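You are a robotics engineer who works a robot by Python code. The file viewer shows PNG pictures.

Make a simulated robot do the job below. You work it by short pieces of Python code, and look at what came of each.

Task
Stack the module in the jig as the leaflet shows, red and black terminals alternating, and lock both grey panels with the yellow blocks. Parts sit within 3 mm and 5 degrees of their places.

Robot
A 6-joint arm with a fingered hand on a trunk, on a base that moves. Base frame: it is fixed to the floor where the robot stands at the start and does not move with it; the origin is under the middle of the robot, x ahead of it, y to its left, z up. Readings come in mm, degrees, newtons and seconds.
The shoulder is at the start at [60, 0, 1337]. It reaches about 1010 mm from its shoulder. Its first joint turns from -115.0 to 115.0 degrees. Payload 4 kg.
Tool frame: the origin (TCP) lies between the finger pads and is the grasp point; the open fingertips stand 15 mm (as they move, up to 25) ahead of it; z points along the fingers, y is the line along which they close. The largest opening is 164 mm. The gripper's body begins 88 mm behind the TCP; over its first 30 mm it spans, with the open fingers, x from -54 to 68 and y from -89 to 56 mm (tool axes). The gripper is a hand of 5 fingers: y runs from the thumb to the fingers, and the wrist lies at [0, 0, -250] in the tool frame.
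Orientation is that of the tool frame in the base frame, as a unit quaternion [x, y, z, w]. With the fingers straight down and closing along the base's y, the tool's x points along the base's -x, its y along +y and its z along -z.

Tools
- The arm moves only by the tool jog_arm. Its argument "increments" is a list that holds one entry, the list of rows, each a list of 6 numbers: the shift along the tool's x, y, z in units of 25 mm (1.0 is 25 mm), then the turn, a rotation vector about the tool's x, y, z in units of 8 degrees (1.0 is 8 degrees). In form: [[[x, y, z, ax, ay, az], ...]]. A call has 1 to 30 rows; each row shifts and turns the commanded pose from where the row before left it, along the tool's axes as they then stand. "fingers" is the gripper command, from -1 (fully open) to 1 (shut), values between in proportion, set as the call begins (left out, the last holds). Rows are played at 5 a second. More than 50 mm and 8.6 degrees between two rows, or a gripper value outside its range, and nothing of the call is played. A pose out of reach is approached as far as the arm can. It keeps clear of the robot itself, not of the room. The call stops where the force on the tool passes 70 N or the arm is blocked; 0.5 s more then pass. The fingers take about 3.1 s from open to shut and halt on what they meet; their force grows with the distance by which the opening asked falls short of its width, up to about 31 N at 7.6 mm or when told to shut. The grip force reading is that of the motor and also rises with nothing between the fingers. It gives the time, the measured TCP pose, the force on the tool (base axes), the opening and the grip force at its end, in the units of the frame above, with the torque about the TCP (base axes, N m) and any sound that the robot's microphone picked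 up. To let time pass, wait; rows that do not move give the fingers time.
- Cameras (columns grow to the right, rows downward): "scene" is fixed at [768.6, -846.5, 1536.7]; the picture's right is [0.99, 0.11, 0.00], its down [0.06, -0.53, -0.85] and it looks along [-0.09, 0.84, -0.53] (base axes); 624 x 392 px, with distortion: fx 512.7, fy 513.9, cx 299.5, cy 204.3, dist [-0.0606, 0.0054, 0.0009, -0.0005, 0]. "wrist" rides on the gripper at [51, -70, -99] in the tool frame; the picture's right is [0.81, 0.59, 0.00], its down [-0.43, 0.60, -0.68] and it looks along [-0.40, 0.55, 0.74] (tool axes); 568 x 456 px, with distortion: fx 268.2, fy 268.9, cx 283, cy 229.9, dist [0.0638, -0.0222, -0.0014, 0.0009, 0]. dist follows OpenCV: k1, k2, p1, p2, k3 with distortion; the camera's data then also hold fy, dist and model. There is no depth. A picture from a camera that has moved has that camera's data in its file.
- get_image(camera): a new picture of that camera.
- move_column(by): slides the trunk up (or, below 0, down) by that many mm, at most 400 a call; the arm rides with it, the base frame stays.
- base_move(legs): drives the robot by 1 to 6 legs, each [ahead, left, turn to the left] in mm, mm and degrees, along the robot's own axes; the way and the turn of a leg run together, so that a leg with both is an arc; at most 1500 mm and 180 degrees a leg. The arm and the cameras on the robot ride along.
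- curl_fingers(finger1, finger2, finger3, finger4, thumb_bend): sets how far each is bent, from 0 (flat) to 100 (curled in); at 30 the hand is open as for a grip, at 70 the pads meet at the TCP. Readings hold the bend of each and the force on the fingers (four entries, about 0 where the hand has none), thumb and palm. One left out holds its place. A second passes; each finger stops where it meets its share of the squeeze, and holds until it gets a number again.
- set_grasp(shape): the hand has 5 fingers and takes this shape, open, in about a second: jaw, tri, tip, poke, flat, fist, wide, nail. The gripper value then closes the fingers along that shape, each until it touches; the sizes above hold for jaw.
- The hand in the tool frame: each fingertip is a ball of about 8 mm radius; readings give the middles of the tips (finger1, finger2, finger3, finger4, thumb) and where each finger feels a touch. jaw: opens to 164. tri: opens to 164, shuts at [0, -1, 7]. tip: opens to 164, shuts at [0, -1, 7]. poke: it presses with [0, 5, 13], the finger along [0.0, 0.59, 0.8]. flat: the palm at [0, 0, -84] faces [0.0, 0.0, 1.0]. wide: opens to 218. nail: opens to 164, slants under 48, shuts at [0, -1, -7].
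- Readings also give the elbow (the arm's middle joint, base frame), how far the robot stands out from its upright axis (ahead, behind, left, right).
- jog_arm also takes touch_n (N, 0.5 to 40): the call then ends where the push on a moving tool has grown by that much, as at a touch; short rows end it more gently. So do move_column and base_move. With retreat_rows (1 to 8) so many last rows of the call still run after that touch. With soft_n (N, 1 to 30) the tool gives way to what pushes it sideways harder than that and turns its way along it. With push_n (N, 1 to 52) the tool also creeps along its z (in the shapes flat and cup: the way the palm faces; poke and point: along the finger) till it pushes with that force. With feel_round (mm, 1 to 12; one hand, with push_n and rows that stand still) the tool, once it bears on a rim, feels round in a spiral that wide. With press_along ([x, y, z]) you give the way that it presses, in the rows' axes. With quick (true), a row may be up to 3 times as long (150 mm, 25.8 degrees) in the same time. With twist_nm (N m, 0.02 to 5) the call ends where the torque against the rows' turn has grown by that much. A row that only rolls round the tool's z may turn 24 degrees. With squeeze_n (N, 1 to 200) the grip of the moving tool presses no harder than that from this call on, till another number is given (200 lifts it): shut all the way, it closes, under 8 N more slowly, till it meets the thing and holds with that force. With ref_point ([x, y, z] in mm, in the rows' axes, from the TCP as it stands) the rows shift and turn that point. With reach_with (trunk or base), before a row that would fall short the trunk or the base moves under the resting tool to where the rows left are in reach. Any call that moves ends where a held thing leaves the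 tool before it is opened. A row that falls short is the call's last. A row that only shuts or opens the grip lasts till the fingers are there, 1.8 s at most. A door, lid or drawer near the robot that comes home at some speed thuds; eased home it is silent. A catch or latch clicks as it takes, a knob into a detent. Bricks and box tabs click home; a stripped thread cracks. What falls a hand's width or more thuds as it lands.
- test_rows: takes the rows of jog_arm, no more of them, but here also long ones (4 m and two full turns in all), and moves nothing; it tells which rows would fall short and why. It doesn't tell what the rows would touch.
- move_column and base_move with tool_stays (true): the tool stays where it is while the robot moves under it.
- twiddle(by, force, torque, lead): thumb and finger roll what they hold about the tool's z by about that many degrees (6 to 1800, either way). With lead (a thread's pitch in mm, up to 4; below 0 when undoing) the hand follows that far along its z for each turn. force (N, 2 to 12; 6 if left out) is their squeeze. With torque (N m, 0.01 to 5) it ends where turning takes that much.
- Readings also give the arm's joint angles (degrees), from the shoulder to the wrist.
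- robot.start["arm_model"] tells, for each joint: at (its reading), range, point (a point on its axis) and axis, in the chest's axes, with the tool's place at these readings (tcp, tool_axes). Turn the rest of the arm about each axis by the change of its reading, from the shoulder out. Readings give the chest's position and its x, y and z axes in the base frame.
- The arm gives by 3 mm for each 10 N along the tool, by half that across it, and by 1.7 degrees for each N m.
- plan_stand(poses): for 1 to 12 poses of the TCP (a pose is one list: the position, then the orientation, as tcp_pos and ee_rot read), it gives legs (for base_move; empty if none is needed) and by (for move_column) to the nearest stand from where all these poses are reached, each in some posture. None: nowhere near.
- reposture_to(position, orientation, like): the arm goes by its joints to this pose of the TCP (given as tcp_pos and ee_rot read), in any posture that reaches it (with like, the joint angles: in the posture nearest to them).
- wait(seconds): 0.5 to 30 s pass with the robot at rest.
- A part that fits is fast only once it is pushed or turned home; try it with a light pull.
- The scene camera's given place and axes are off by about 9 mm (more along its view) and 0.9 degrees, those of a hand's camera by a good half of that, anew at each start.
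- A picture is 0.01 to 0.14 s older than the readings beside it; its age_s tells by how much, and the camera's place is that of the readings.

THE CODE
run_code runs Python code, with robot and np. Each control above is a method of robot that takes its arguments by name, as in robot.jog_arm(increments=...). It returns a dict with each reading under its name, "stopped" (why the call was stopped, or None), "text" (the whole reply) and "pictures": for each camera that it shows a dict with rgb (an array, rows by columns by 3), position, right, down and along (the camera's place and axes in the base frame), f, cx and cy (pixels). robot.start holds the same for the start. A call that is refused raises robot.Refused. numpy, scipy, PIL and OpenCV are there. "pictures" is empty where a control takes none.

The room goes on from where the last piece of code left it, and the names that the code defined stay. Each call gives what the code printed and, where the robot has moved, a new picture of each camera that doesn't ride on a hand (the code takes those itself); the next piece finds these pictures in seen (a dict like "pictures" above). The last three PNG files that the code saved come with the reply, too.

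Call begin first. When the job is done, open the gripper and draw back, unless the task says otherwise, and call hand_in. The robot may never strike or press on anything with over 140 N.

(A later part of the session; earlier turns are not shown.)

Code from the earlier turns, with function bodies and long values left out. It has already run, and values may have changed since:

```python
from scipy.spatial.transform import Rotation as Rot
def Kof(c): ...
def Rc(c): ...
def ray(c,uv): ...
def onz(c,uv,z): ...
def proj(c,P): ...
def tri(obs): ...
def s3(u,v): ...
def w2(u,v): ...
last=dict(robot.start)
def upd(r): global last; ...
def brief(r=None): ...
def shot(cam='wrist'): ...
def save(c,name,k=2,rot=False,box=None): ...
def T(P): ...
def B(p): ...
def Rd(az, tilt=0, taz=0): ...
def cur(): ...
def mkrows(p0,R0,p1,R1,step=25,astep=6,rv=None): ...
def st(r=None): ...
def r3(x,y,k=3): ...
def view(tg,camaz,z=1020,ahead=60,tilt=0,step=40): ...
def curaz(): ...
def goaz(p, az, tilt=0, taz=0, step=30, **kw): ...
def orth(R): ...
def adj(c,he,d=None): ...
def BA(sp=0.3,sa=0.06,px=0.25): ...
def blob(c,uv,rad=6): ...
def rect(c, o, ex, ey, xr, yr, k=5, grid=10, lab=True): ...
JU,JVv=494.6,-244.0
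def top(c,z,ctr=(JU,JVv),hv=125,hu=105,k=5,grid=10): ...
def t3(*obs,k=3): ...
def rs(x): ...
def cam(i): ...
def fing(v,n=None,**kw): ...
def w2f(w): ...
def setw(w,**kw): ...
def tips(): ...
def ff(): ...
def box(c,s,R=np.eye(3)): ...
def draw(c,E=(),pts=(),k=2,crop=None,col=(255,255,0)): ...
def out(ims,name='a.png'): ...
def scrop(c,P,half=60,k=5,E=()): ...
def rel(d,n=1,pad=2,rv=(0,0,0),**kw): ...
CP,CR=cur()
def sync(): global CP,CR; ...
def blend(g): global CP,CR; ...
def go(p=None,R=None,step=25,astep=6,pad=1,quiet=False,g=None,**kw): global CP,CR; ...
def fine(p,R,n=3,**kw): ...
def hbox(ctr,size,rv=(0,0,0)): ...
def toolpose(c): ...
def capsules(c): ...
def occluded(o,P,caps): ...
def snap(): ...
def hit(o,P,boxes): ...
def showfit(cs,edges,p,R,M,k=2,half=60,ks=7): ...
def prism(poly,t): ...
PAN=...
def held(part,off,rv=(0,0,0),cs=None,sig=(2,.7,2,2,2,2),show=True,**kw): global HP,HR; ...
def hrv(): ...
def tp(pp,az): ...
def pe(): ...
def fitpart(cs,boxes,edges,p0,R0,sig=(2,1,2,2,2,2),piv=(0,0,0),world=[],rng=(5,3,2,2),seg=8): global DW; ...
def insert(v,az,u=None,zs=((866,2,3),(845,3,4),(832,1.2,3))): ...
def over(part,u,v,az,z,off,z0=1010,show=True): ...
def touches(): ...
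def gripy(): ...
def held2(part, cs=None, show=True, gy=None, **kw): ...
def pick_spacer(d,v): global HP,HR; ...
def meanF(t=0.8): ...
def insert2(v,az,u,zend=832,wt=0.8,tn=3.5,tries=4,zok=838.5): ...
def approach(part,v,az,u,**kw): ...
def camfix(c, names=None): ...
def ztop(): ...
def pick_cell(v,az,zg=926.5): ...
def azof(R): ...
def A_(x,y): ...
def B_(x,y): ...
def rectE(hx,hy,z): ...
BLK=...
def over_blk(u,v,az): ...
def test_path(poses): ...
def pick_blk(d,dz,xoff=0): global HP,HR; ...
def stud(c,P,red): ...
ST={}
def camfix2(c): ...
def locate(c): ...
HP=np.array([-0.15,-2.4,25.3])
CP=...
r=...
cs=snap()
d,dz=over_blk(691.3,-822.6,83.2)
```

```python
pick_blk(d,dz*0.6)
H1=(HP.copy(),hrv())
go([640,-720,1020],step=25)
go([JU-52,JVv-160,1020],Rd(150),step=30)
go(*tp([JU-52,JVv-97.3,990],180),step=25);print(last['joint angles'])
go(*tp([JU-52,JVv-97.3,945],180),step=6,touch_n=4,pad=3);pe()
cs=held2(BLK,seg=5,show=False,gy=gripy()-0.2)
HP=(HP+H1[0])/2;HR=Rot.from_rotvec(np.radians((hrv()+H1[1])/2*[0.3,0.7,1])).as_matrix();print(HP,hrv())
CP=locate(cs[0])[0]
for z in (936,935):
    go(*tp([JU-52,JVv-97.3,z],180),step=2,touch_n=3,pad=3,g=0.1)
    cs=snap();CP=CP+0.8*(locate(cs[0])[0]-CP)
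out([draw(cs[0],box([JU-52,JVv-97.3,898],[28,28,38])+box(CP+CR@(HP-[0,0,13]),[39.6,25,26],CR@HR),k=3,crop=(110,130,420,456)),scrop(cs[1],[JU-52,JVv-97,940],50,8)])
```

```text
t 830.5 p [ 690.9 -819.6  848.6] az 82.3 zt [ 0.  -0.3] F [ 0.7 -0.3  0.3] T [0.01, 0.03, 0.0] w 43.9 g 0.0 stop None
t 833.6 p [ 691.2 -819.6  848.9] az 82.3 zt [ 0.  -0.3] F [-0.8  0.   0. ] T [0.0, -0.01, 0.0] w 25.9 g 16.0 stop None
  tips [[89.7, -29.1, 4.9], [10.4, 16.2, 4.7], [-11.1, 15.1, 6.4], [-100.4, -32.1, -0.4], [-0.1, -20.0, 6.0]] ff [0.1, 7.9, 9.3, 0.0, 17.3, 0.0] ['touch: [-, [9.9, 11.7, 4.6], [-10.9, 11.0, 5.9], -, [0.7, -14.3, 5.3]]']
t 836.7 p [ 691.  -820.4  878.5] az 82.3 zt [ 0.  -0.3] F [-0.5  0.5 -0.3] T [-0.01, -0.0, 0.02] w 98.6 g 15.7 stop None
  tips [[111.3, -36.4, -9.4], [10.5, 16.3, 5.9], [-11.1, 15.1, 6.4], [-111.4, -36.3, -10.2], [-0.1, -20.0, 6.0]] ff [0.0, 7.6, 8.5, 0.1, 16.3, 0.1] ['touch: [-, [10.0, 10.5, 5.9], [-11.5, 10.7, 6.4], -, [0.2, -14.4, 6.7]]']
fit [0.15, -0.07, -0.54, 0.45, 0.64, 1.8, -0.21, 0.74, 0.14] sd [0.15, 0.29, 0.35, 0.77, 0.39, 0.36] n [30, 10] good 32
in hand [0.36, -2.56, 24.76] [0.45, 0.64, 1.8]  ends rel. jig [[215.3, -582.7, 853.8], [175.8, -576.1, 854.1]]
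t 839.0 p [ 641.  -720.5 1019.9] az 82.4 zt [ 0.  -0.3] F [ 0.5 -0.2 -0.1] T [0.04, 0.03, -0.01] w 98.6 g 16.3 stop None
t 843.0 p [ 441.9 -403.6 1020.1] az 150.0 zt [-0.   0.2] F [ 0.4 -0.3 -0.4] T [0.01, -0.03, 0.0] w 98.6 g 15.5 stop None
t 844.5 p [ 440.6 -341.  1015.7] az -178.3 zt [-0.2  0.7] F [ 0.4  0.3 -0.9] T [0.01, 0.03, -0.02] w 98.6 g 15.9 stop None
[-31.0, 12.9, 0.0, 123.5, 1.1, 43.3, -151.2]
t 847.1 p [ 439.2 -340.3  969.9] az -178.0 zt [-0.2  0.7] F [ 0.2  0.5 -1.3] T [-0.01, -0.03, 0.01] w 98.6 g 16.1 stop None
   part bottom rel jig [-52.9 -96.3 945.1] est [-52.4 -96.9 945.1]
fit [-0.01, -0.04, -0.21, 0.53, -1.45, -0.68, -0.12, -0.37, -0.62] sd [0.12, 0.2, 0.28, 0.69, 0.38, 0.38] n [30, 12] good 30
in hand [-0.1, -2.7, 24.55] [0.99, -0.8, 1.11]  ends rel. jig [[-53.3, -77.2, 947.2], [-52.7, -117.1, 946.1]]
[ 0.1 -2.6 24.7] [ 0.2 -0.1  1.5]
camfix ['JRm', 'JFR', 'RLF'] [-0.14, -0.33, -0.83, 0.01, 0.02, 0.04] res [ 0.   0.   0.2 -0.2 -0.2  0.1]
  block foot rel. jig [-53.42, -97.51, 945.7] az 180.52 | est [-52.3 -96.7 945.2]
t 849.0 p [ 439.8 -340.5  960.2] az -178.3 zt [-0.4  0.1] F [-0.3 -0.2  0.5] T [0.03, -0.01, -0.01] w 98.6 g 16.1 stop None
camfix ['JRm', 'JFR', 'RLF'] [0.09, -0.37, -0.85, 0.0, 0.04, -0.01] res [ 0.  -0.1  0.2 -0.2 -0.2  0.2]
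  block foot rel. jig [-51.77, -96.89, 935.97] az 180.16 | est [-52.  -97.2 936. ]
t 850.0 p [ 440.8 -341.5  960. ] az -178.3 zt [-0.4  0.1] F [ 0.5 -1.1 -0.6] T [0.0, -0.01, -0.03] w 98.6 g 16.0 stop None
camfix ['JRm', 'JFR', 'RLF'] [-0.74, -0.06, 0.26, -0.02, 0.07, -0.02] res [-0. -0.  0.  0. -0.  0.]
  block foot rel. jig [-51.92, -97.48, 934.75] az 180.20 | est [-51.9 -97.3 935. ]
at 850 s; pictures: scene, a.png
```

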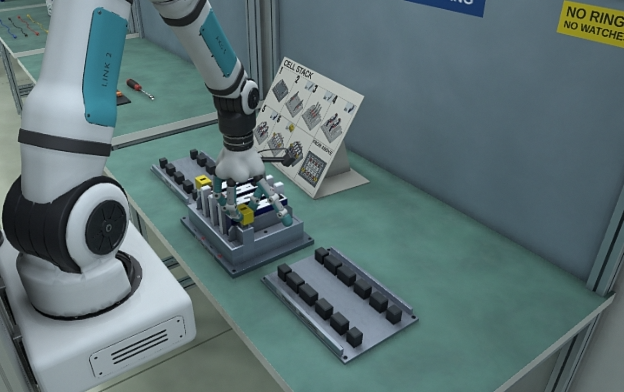

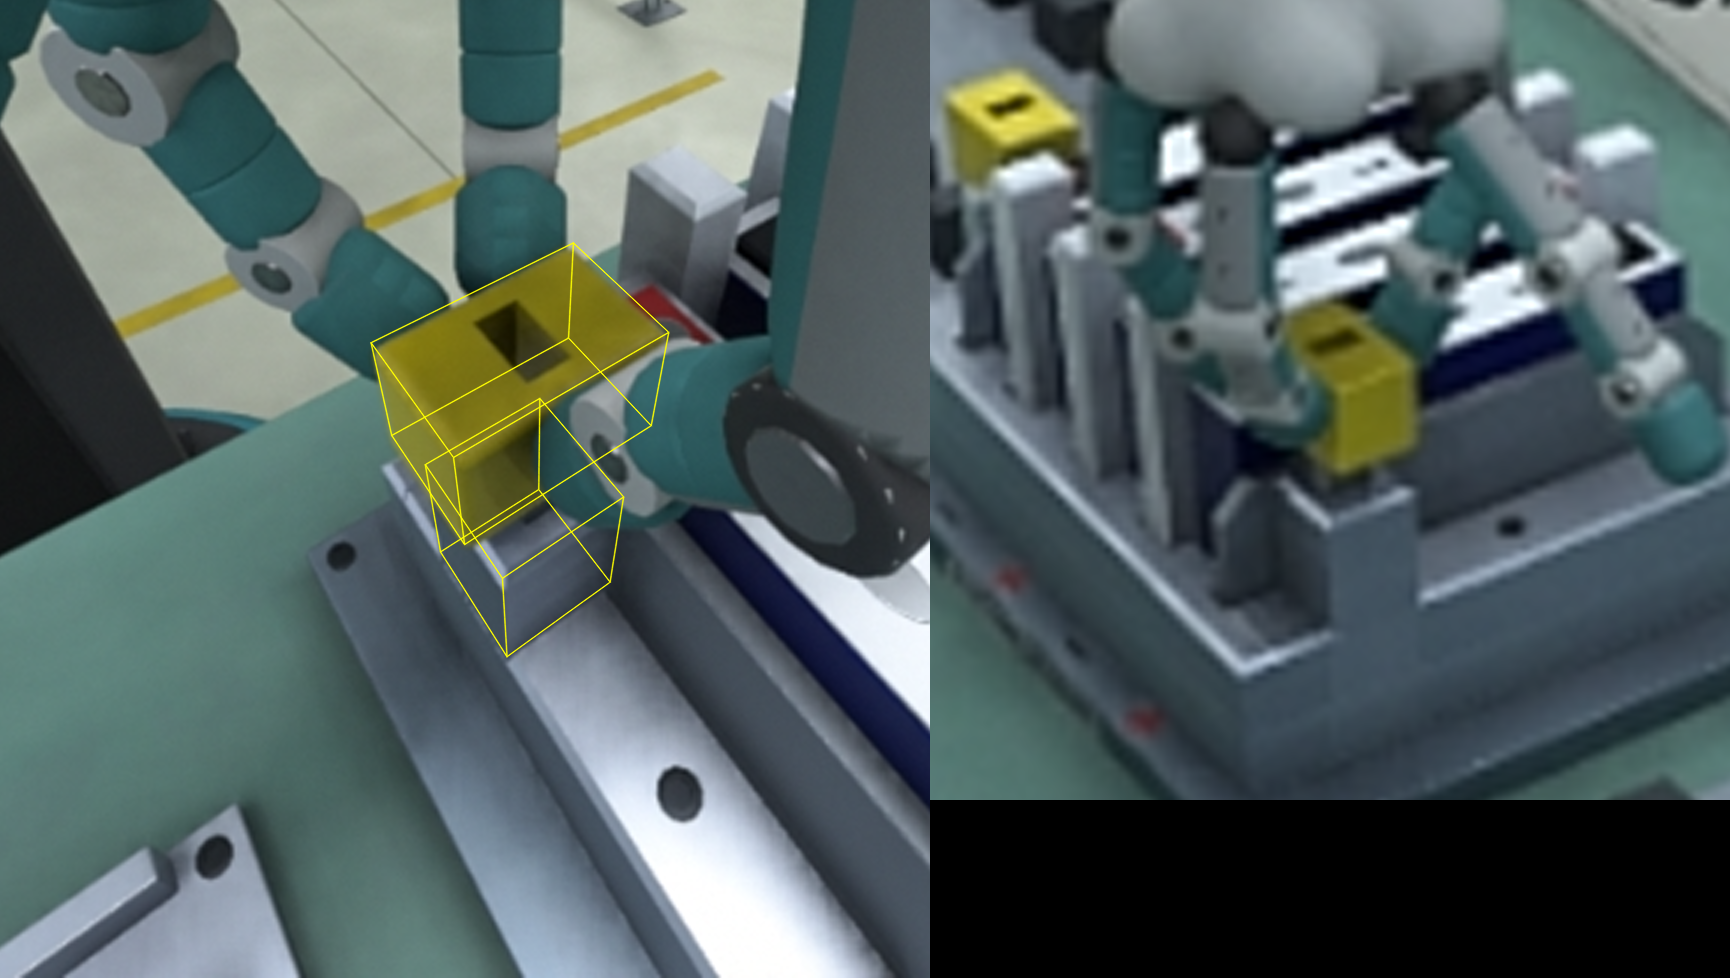

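```python
r=go(*tp([JU-52,JVv-97.2,913],180),step=0.8,touch_n=5,pad=1,g=0.1);print(meanF(),T(last['torque']).round(2).tolist());ff()
cs=snap();p_,R_=locate(cs[0])
if (p_+R_@HP)[2]<920:
    r=go(CP+[0,0,-2.0],step=0.5,touch_n=6,pad=2,g=0.1);print(meanF());ff()
    cs=snap();locate(cs[0])
out([draw(cs[0],k=3,crop=(110,130,420,456)),scrop(cs[1],[JU-52,JVv-97,940],50,8)])
```

```text
t 855.4 p [ 440.7 -341.1  943.6] az -178.3 zt [-0.4  0.1] F [-0.2 -0.6  0.5] T [-0.03, -0.05, 0.0] w 98.6 g 16.6 stop stopped in row 25: the force on the tool changed by as much as was asked; the commanded pose now lies on the row's line, as far along as the tool got
[-0.2 -1.1  1.4] [-0.02, -0.01, -0.02]
  tips [[111.3, -36.4, -9.4], [10.5, 16.3, 5.9], [-11.1, 15.1, 6.4], [-111.4, -36.3, -10.2], [-0.1, -20.0, 6.0]] ff [0.0, 8.1, 8.8, 0.0, 16.1, 0.1] ['touch: [-, [10.7, 11.1, 5.6], [-11.5, 11.1, 6.5], -, [-0.2, -15.4, 6.0]]']
camfix ['JLm', 'JRm', 'JFR', 'RLF', 3] [-0.72, -0.02, -0.64, 0.03, -0.16, -0.25] res [-0.2 -0.6 -0.4  0.3  0.3  0.2 -0.2 -0.1  0.5  0.1]
  block foot rel. jig [-51.83, -97.66, 917.4] az 179.92 | est [-51.4 -97.1 918.9]
t 857.8 p [ 440.7 -341.2  943.5] az -178.3 zt [-0.4  0.1] F [-0.7  0.3  1.1] T [0.0, -0.04, 0.01] w 98.6 g 16.3 stop stopped in row 5: the force on the tool changed by as much as was asked; the commanded pose now lies on the row's line, as far along as the tool got
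[-1.  -0.6  2.1]
  tips [[111.3, -36.4, -9.4], [10.5, 16.3, 5.9], [-11.1, 15.1, 6.4], [-111.4, -36.3, -10.2], [-0.1, -20.0, 6.0]] ff [0.0, 8.3, 8.9, 0.0, 16.2, 0.1] ['touch: [-, [11.1, 11.0, 6.1], [-11.1, 11.1, 6.6], -, [-0.4, -14.4, 6.2]]']
camfix ['JLm', 'JRm', 'JFR', 'RLF', 3] [-0.76, 0.01, -0.71, 0.01, -0.16, -0.19] res [-0.1 -0.5 -0.5  0.2  0.3  0.2 -0.2 -0.1  0.5  0.1]
  block foot rel. jig [-51.85, -97.74, 917.25] az 179.98 | est [-51.5 -97.2 918.8]
at 859 s; pictures: scene, a.png
```

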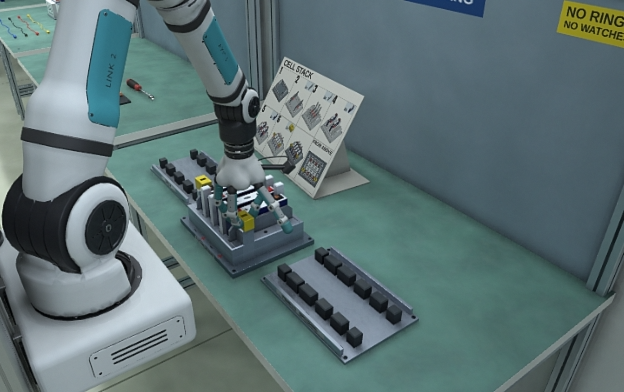

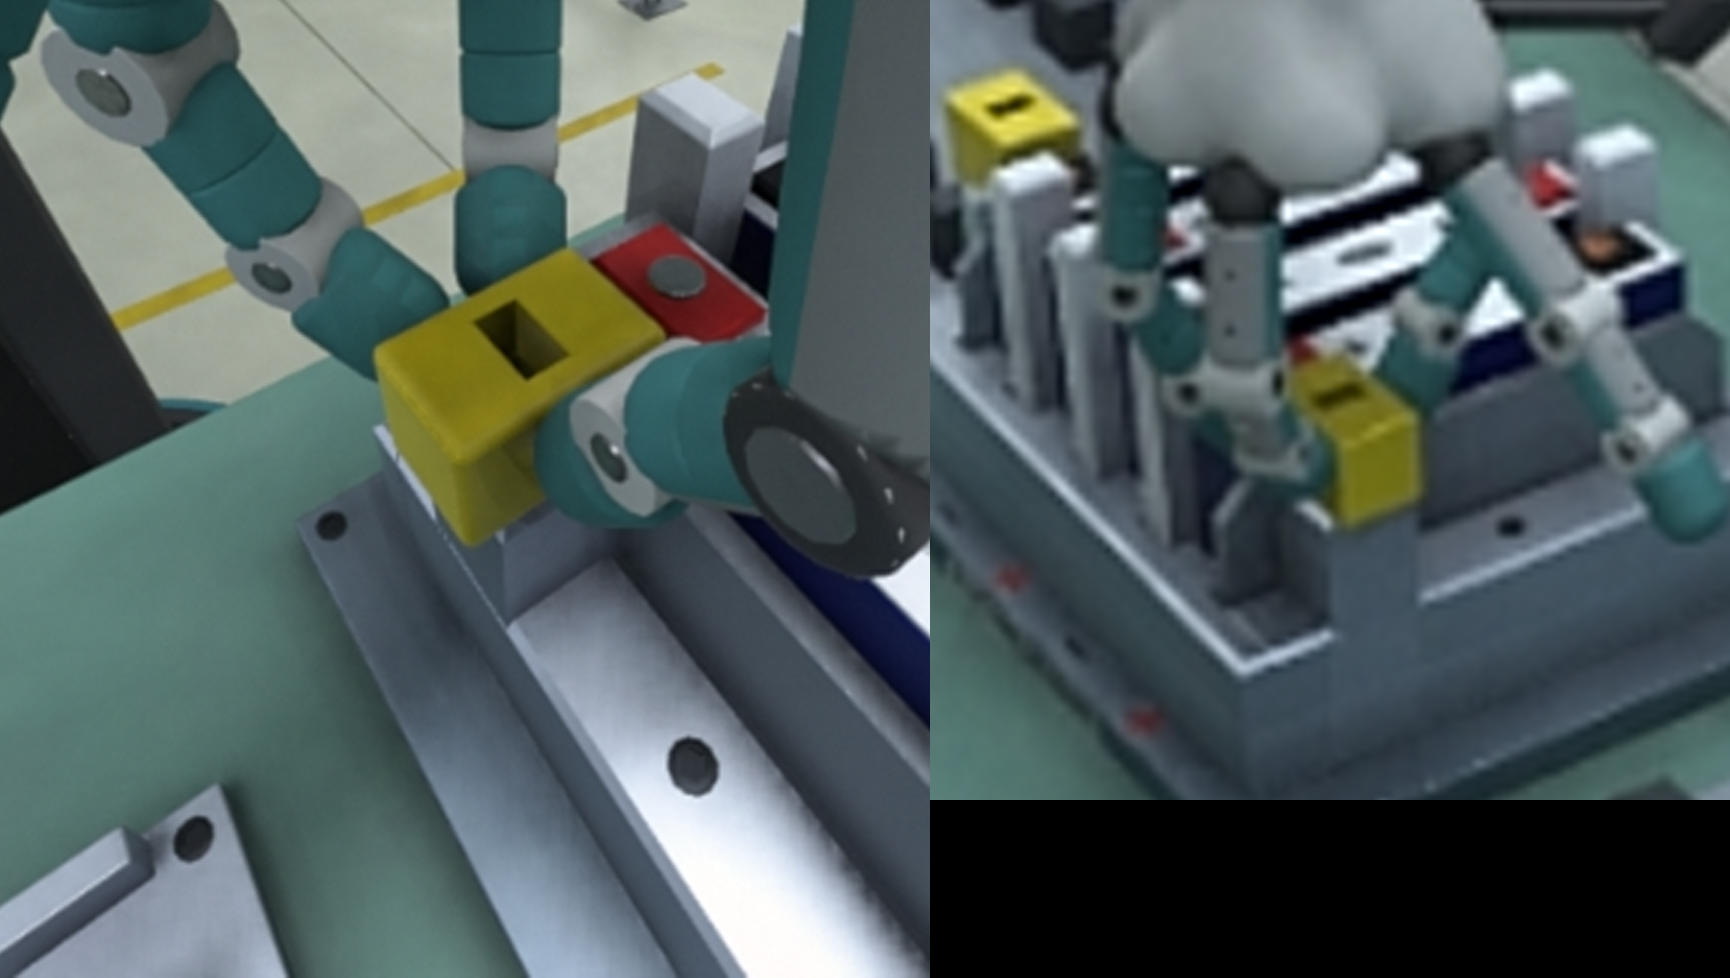

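```python
r=upd(robot.curl_fingers(finger2=62.5,finger3=62.5,thumb_bend=61));st();ff()
sync()
r=go(CP+[0,0,20],step=2,touch_n=4);ff()
if r['stopped']: r=go(CP+[0,0,15],step=2,touch_n=4);ff()
go(CP*[1,1,0]+[0,0,1030],step=10,touch_n=4,pad=1)
upd(robot.curl_fingers(finger1=0,finger2=0,finger3=0,finger4=0,thumb_bend=0))
go([470,-330,1030],Rd(126),step=30,astep=8,pad=3);f1=shot();camfix(f1)
go([400,-244,1030],Rd(36),step=30,astep=8,pad=3);f2=shot();camfix(f2)
go([470,-165,1030],Rd(-30),step=30,astep=8,pad=3);f3=shot();camfix(f3)
E=sum([box([JU-52,JVv+s*97.3,930.2],[25,39.6,26]) for s in(-1,1)],[])
out([draw(f2,k=3,crop=(110,170,460,456)),draw(f1,k=3,crop=(140,130,420,456))])
EP=sum([[(np.array([JU,JVv+s*80,836])+Rd(90)@a,np.array([JU,JVv+s*80,836])+Rd(90)@b) for a,b in PAN['edges'] if a[2]<-60 and b[2]<-60] for s in(-1,1)],[])
ES=sum([box([JU+s*73,JVv+v,954.2],[20,14,0.01]) for s in(-1,1) for v in(-42,0,42)],[])
out([draw(f1,E+EP+ES,k=3,crop=(140,130,420,456)),draw(f3,E+EP+ES,k=3,crop=(110,130,460,456))],'b.png')
```

```text
t 859.6 p [ 440.3 -341.6  942.4] az -178.3 zt [-0.4  0.1] F [ 0.9 -0.2  0.3] T [-0.01, -0.0, 0.03] w 99.0 g 0.1 stop None
  tips [[111.5, -36.4, -11.5], [13.2, 19.7, 7.4], [-14.4, 19.4, 6.2], [-111.4, -36.3, -10.2], [-0.4, -25.9, 5.9]] ff [0.0, 0.1, 0.0, 0.0, 0.0, 0.0] []
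t 862.0 p [ 440.9 -341.8  962.3] az -178.3 zt [-0.4  0.1] F [0.1 0.1 0.6] T [-0.02, 0.01, 0.0] w 99.0 g 0.1 stop None
  tips [[111.5, -36.4, -11.5], [13.2, 19.7, 7.4], [-14.4, 19.4, 6.2], [-111.4, -36.3, -10.2], [-0.4, -25.9, 5.9]] ff [0.0, 0.1, 0.0, 0.0, 0.0, 0.1] []
t 865.2 p [ 441.4 -340.8 1029.9] az -178.3 zt [-0.4  0.1] F [-0.  -0.4 -0.3] T [0.03, 0.0, 0.03] w 99.0 g 0.0 stop None
t 868.9 p [ 470.2 -330.4 1029.8] az 125.9 zt [ 0.1 -0. ] F [ 0.2 -0.3  1.1] T [-0.01, 0.03, 0.01] w 123.8 g 0.1 stop None
camfix ['JBR', 'JFR', 'JLm', 'JRb', 'JRm'] [0.5, -0.95, -0.99, -0.05, 0.03, 0.04]
t 872.0 p [ 401.  -242.5 1031.7] az 36.1 zt [-0.  -0.2] F [ 0.2 -0.4 -0.6] T [0.01, 0.02, -0.02] w 123.8 g 0.1 stop None
camfix ['CRB', 'CRF', 'JFL', 'JFR', 'JLb', 'JRb', 'RLB', 'RLF'] [0.23, 0.4, 0.11, 0.11, 0.07, -0.02]
t 874.5 p [ 469.2 -166.6 1029.5] az -30.3 zt [0.1 0.1] F [-0.2  0.4  0.5] T [-0.01, -0.01, 0.02] w 123.8 g 0.1 stop None
camfix ['CRB', 'JBL', 'JFR', 'JLb', 'JLm'] [-0.8, 0.07, -1.08, 0.01, 0.06, 0.06]
at 875 s; pictures: scene, a.png, b.png
```

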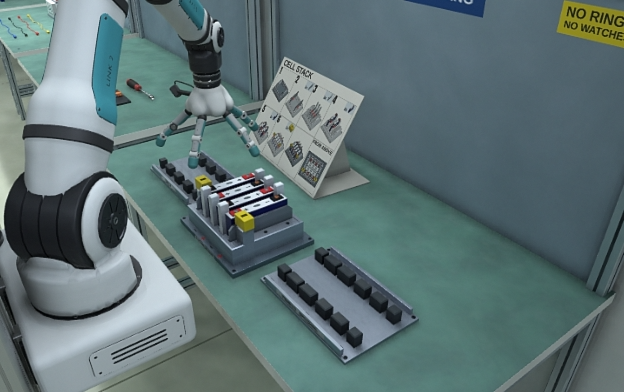

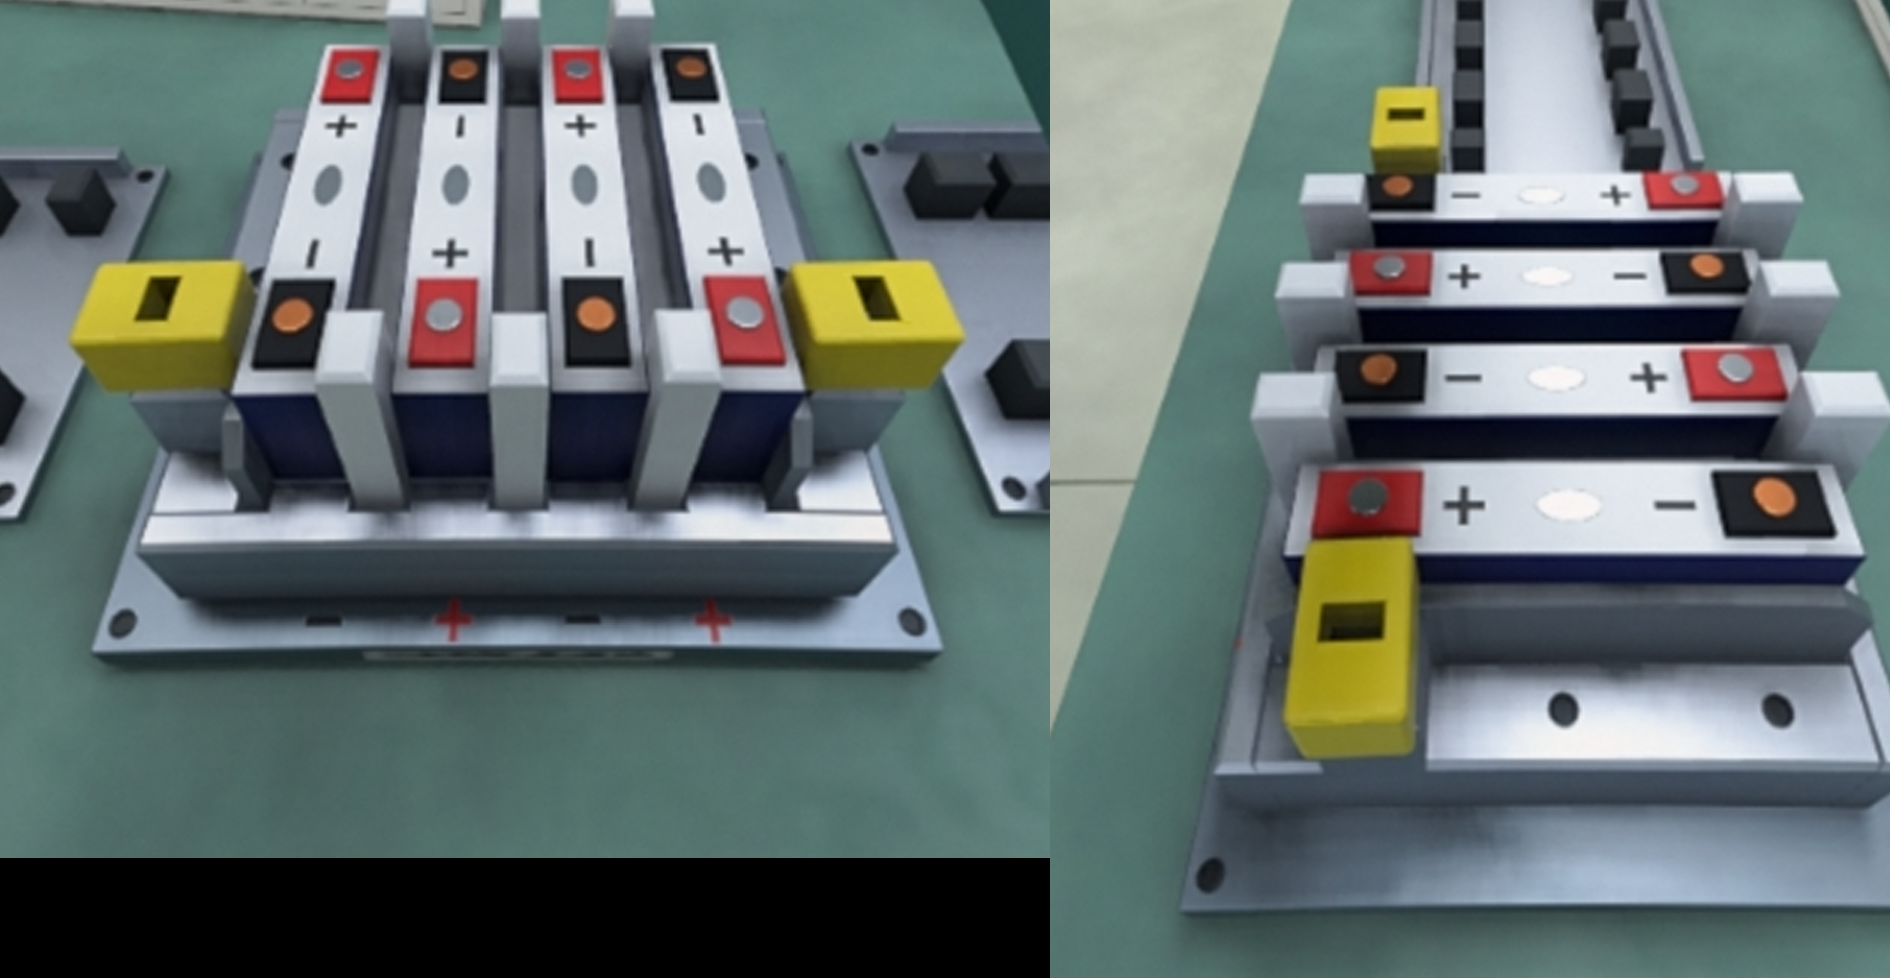

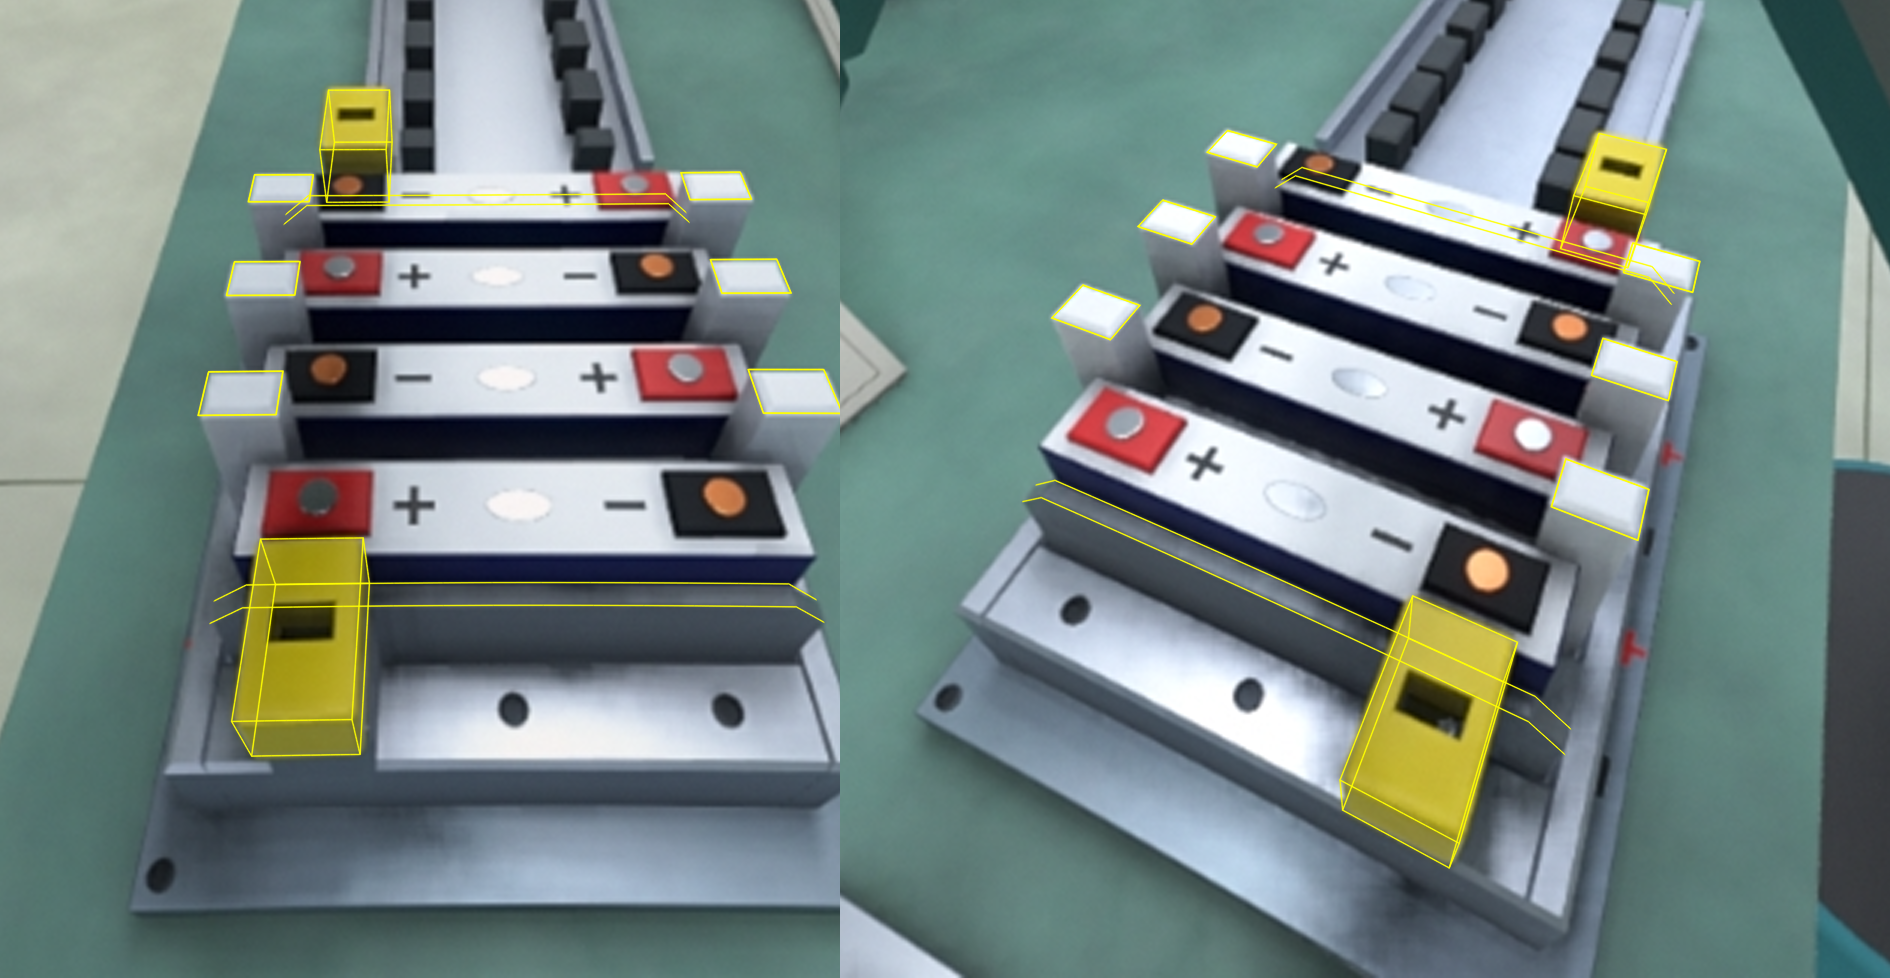

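```python
go([469,-190,1120],Rd(0),step=25)
go([470,-560,1160],Rd(45),step=30)
upd(robot.set_grasp(shape='jaw'));r=fing(-1,3,squeeze_n=200);print(meanF(2));st();ff()
s=shot('scene');out(scrop(s,[JU,JVv,900],90,5))
```

```text
t 876.3 p [ 468.9 -189.8 1119.4] az -0.0 zt [-0.   0.1] F [0.1 1.  0.2] T [-0.02, 0.01, 0.0] w 123.8 g 0.2 stop None
t 879.5 p [ 472.3 -561.7 1161.4] az 44.8 zt [0.2 0. ] F [-0.2  0.7  0. ] T [-0.01, -0.0, -0.02] w 123.8 g 0.0 stop None
[-0.2 -0.6 -0.5]
t 883.2 p [ 472.4 -561.6 1161.3] az 44.7 zt [ 0.1 -0.1] F [-0.2 -0.6 -0.5] T [0.0, 0.04, 0.03] w 163.9 g 0.0 stop None
  tips [[84.9, -27.6, 6.5], [53.0, 73.2, 7.0], [-53.1, 73.4, 6.4], [-86.5, -28.5, 6.9], [0.3, -90.2, 5.4]] ff [0.1, 0.0, 0.0, 0.0, 0.0, 0.0] []
at 883 s; pictures: scene, a.png
```

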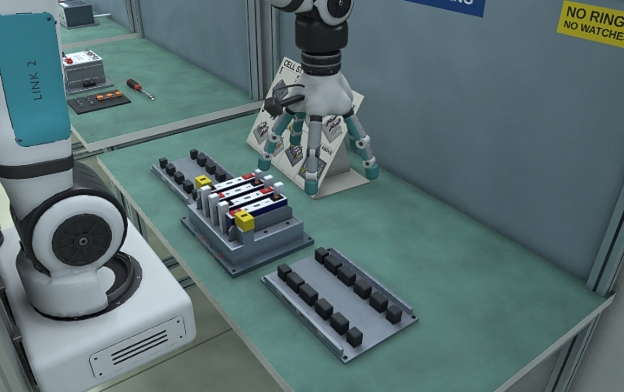

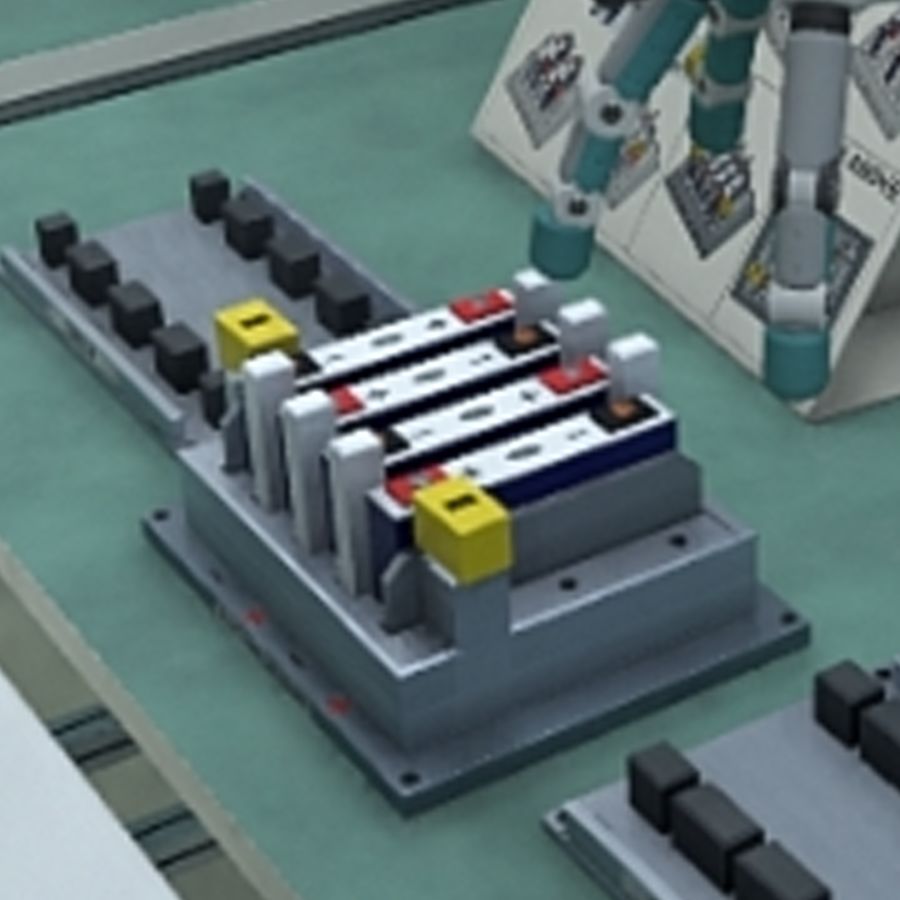

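Request:
hand_in()

```text
Handed in.
```

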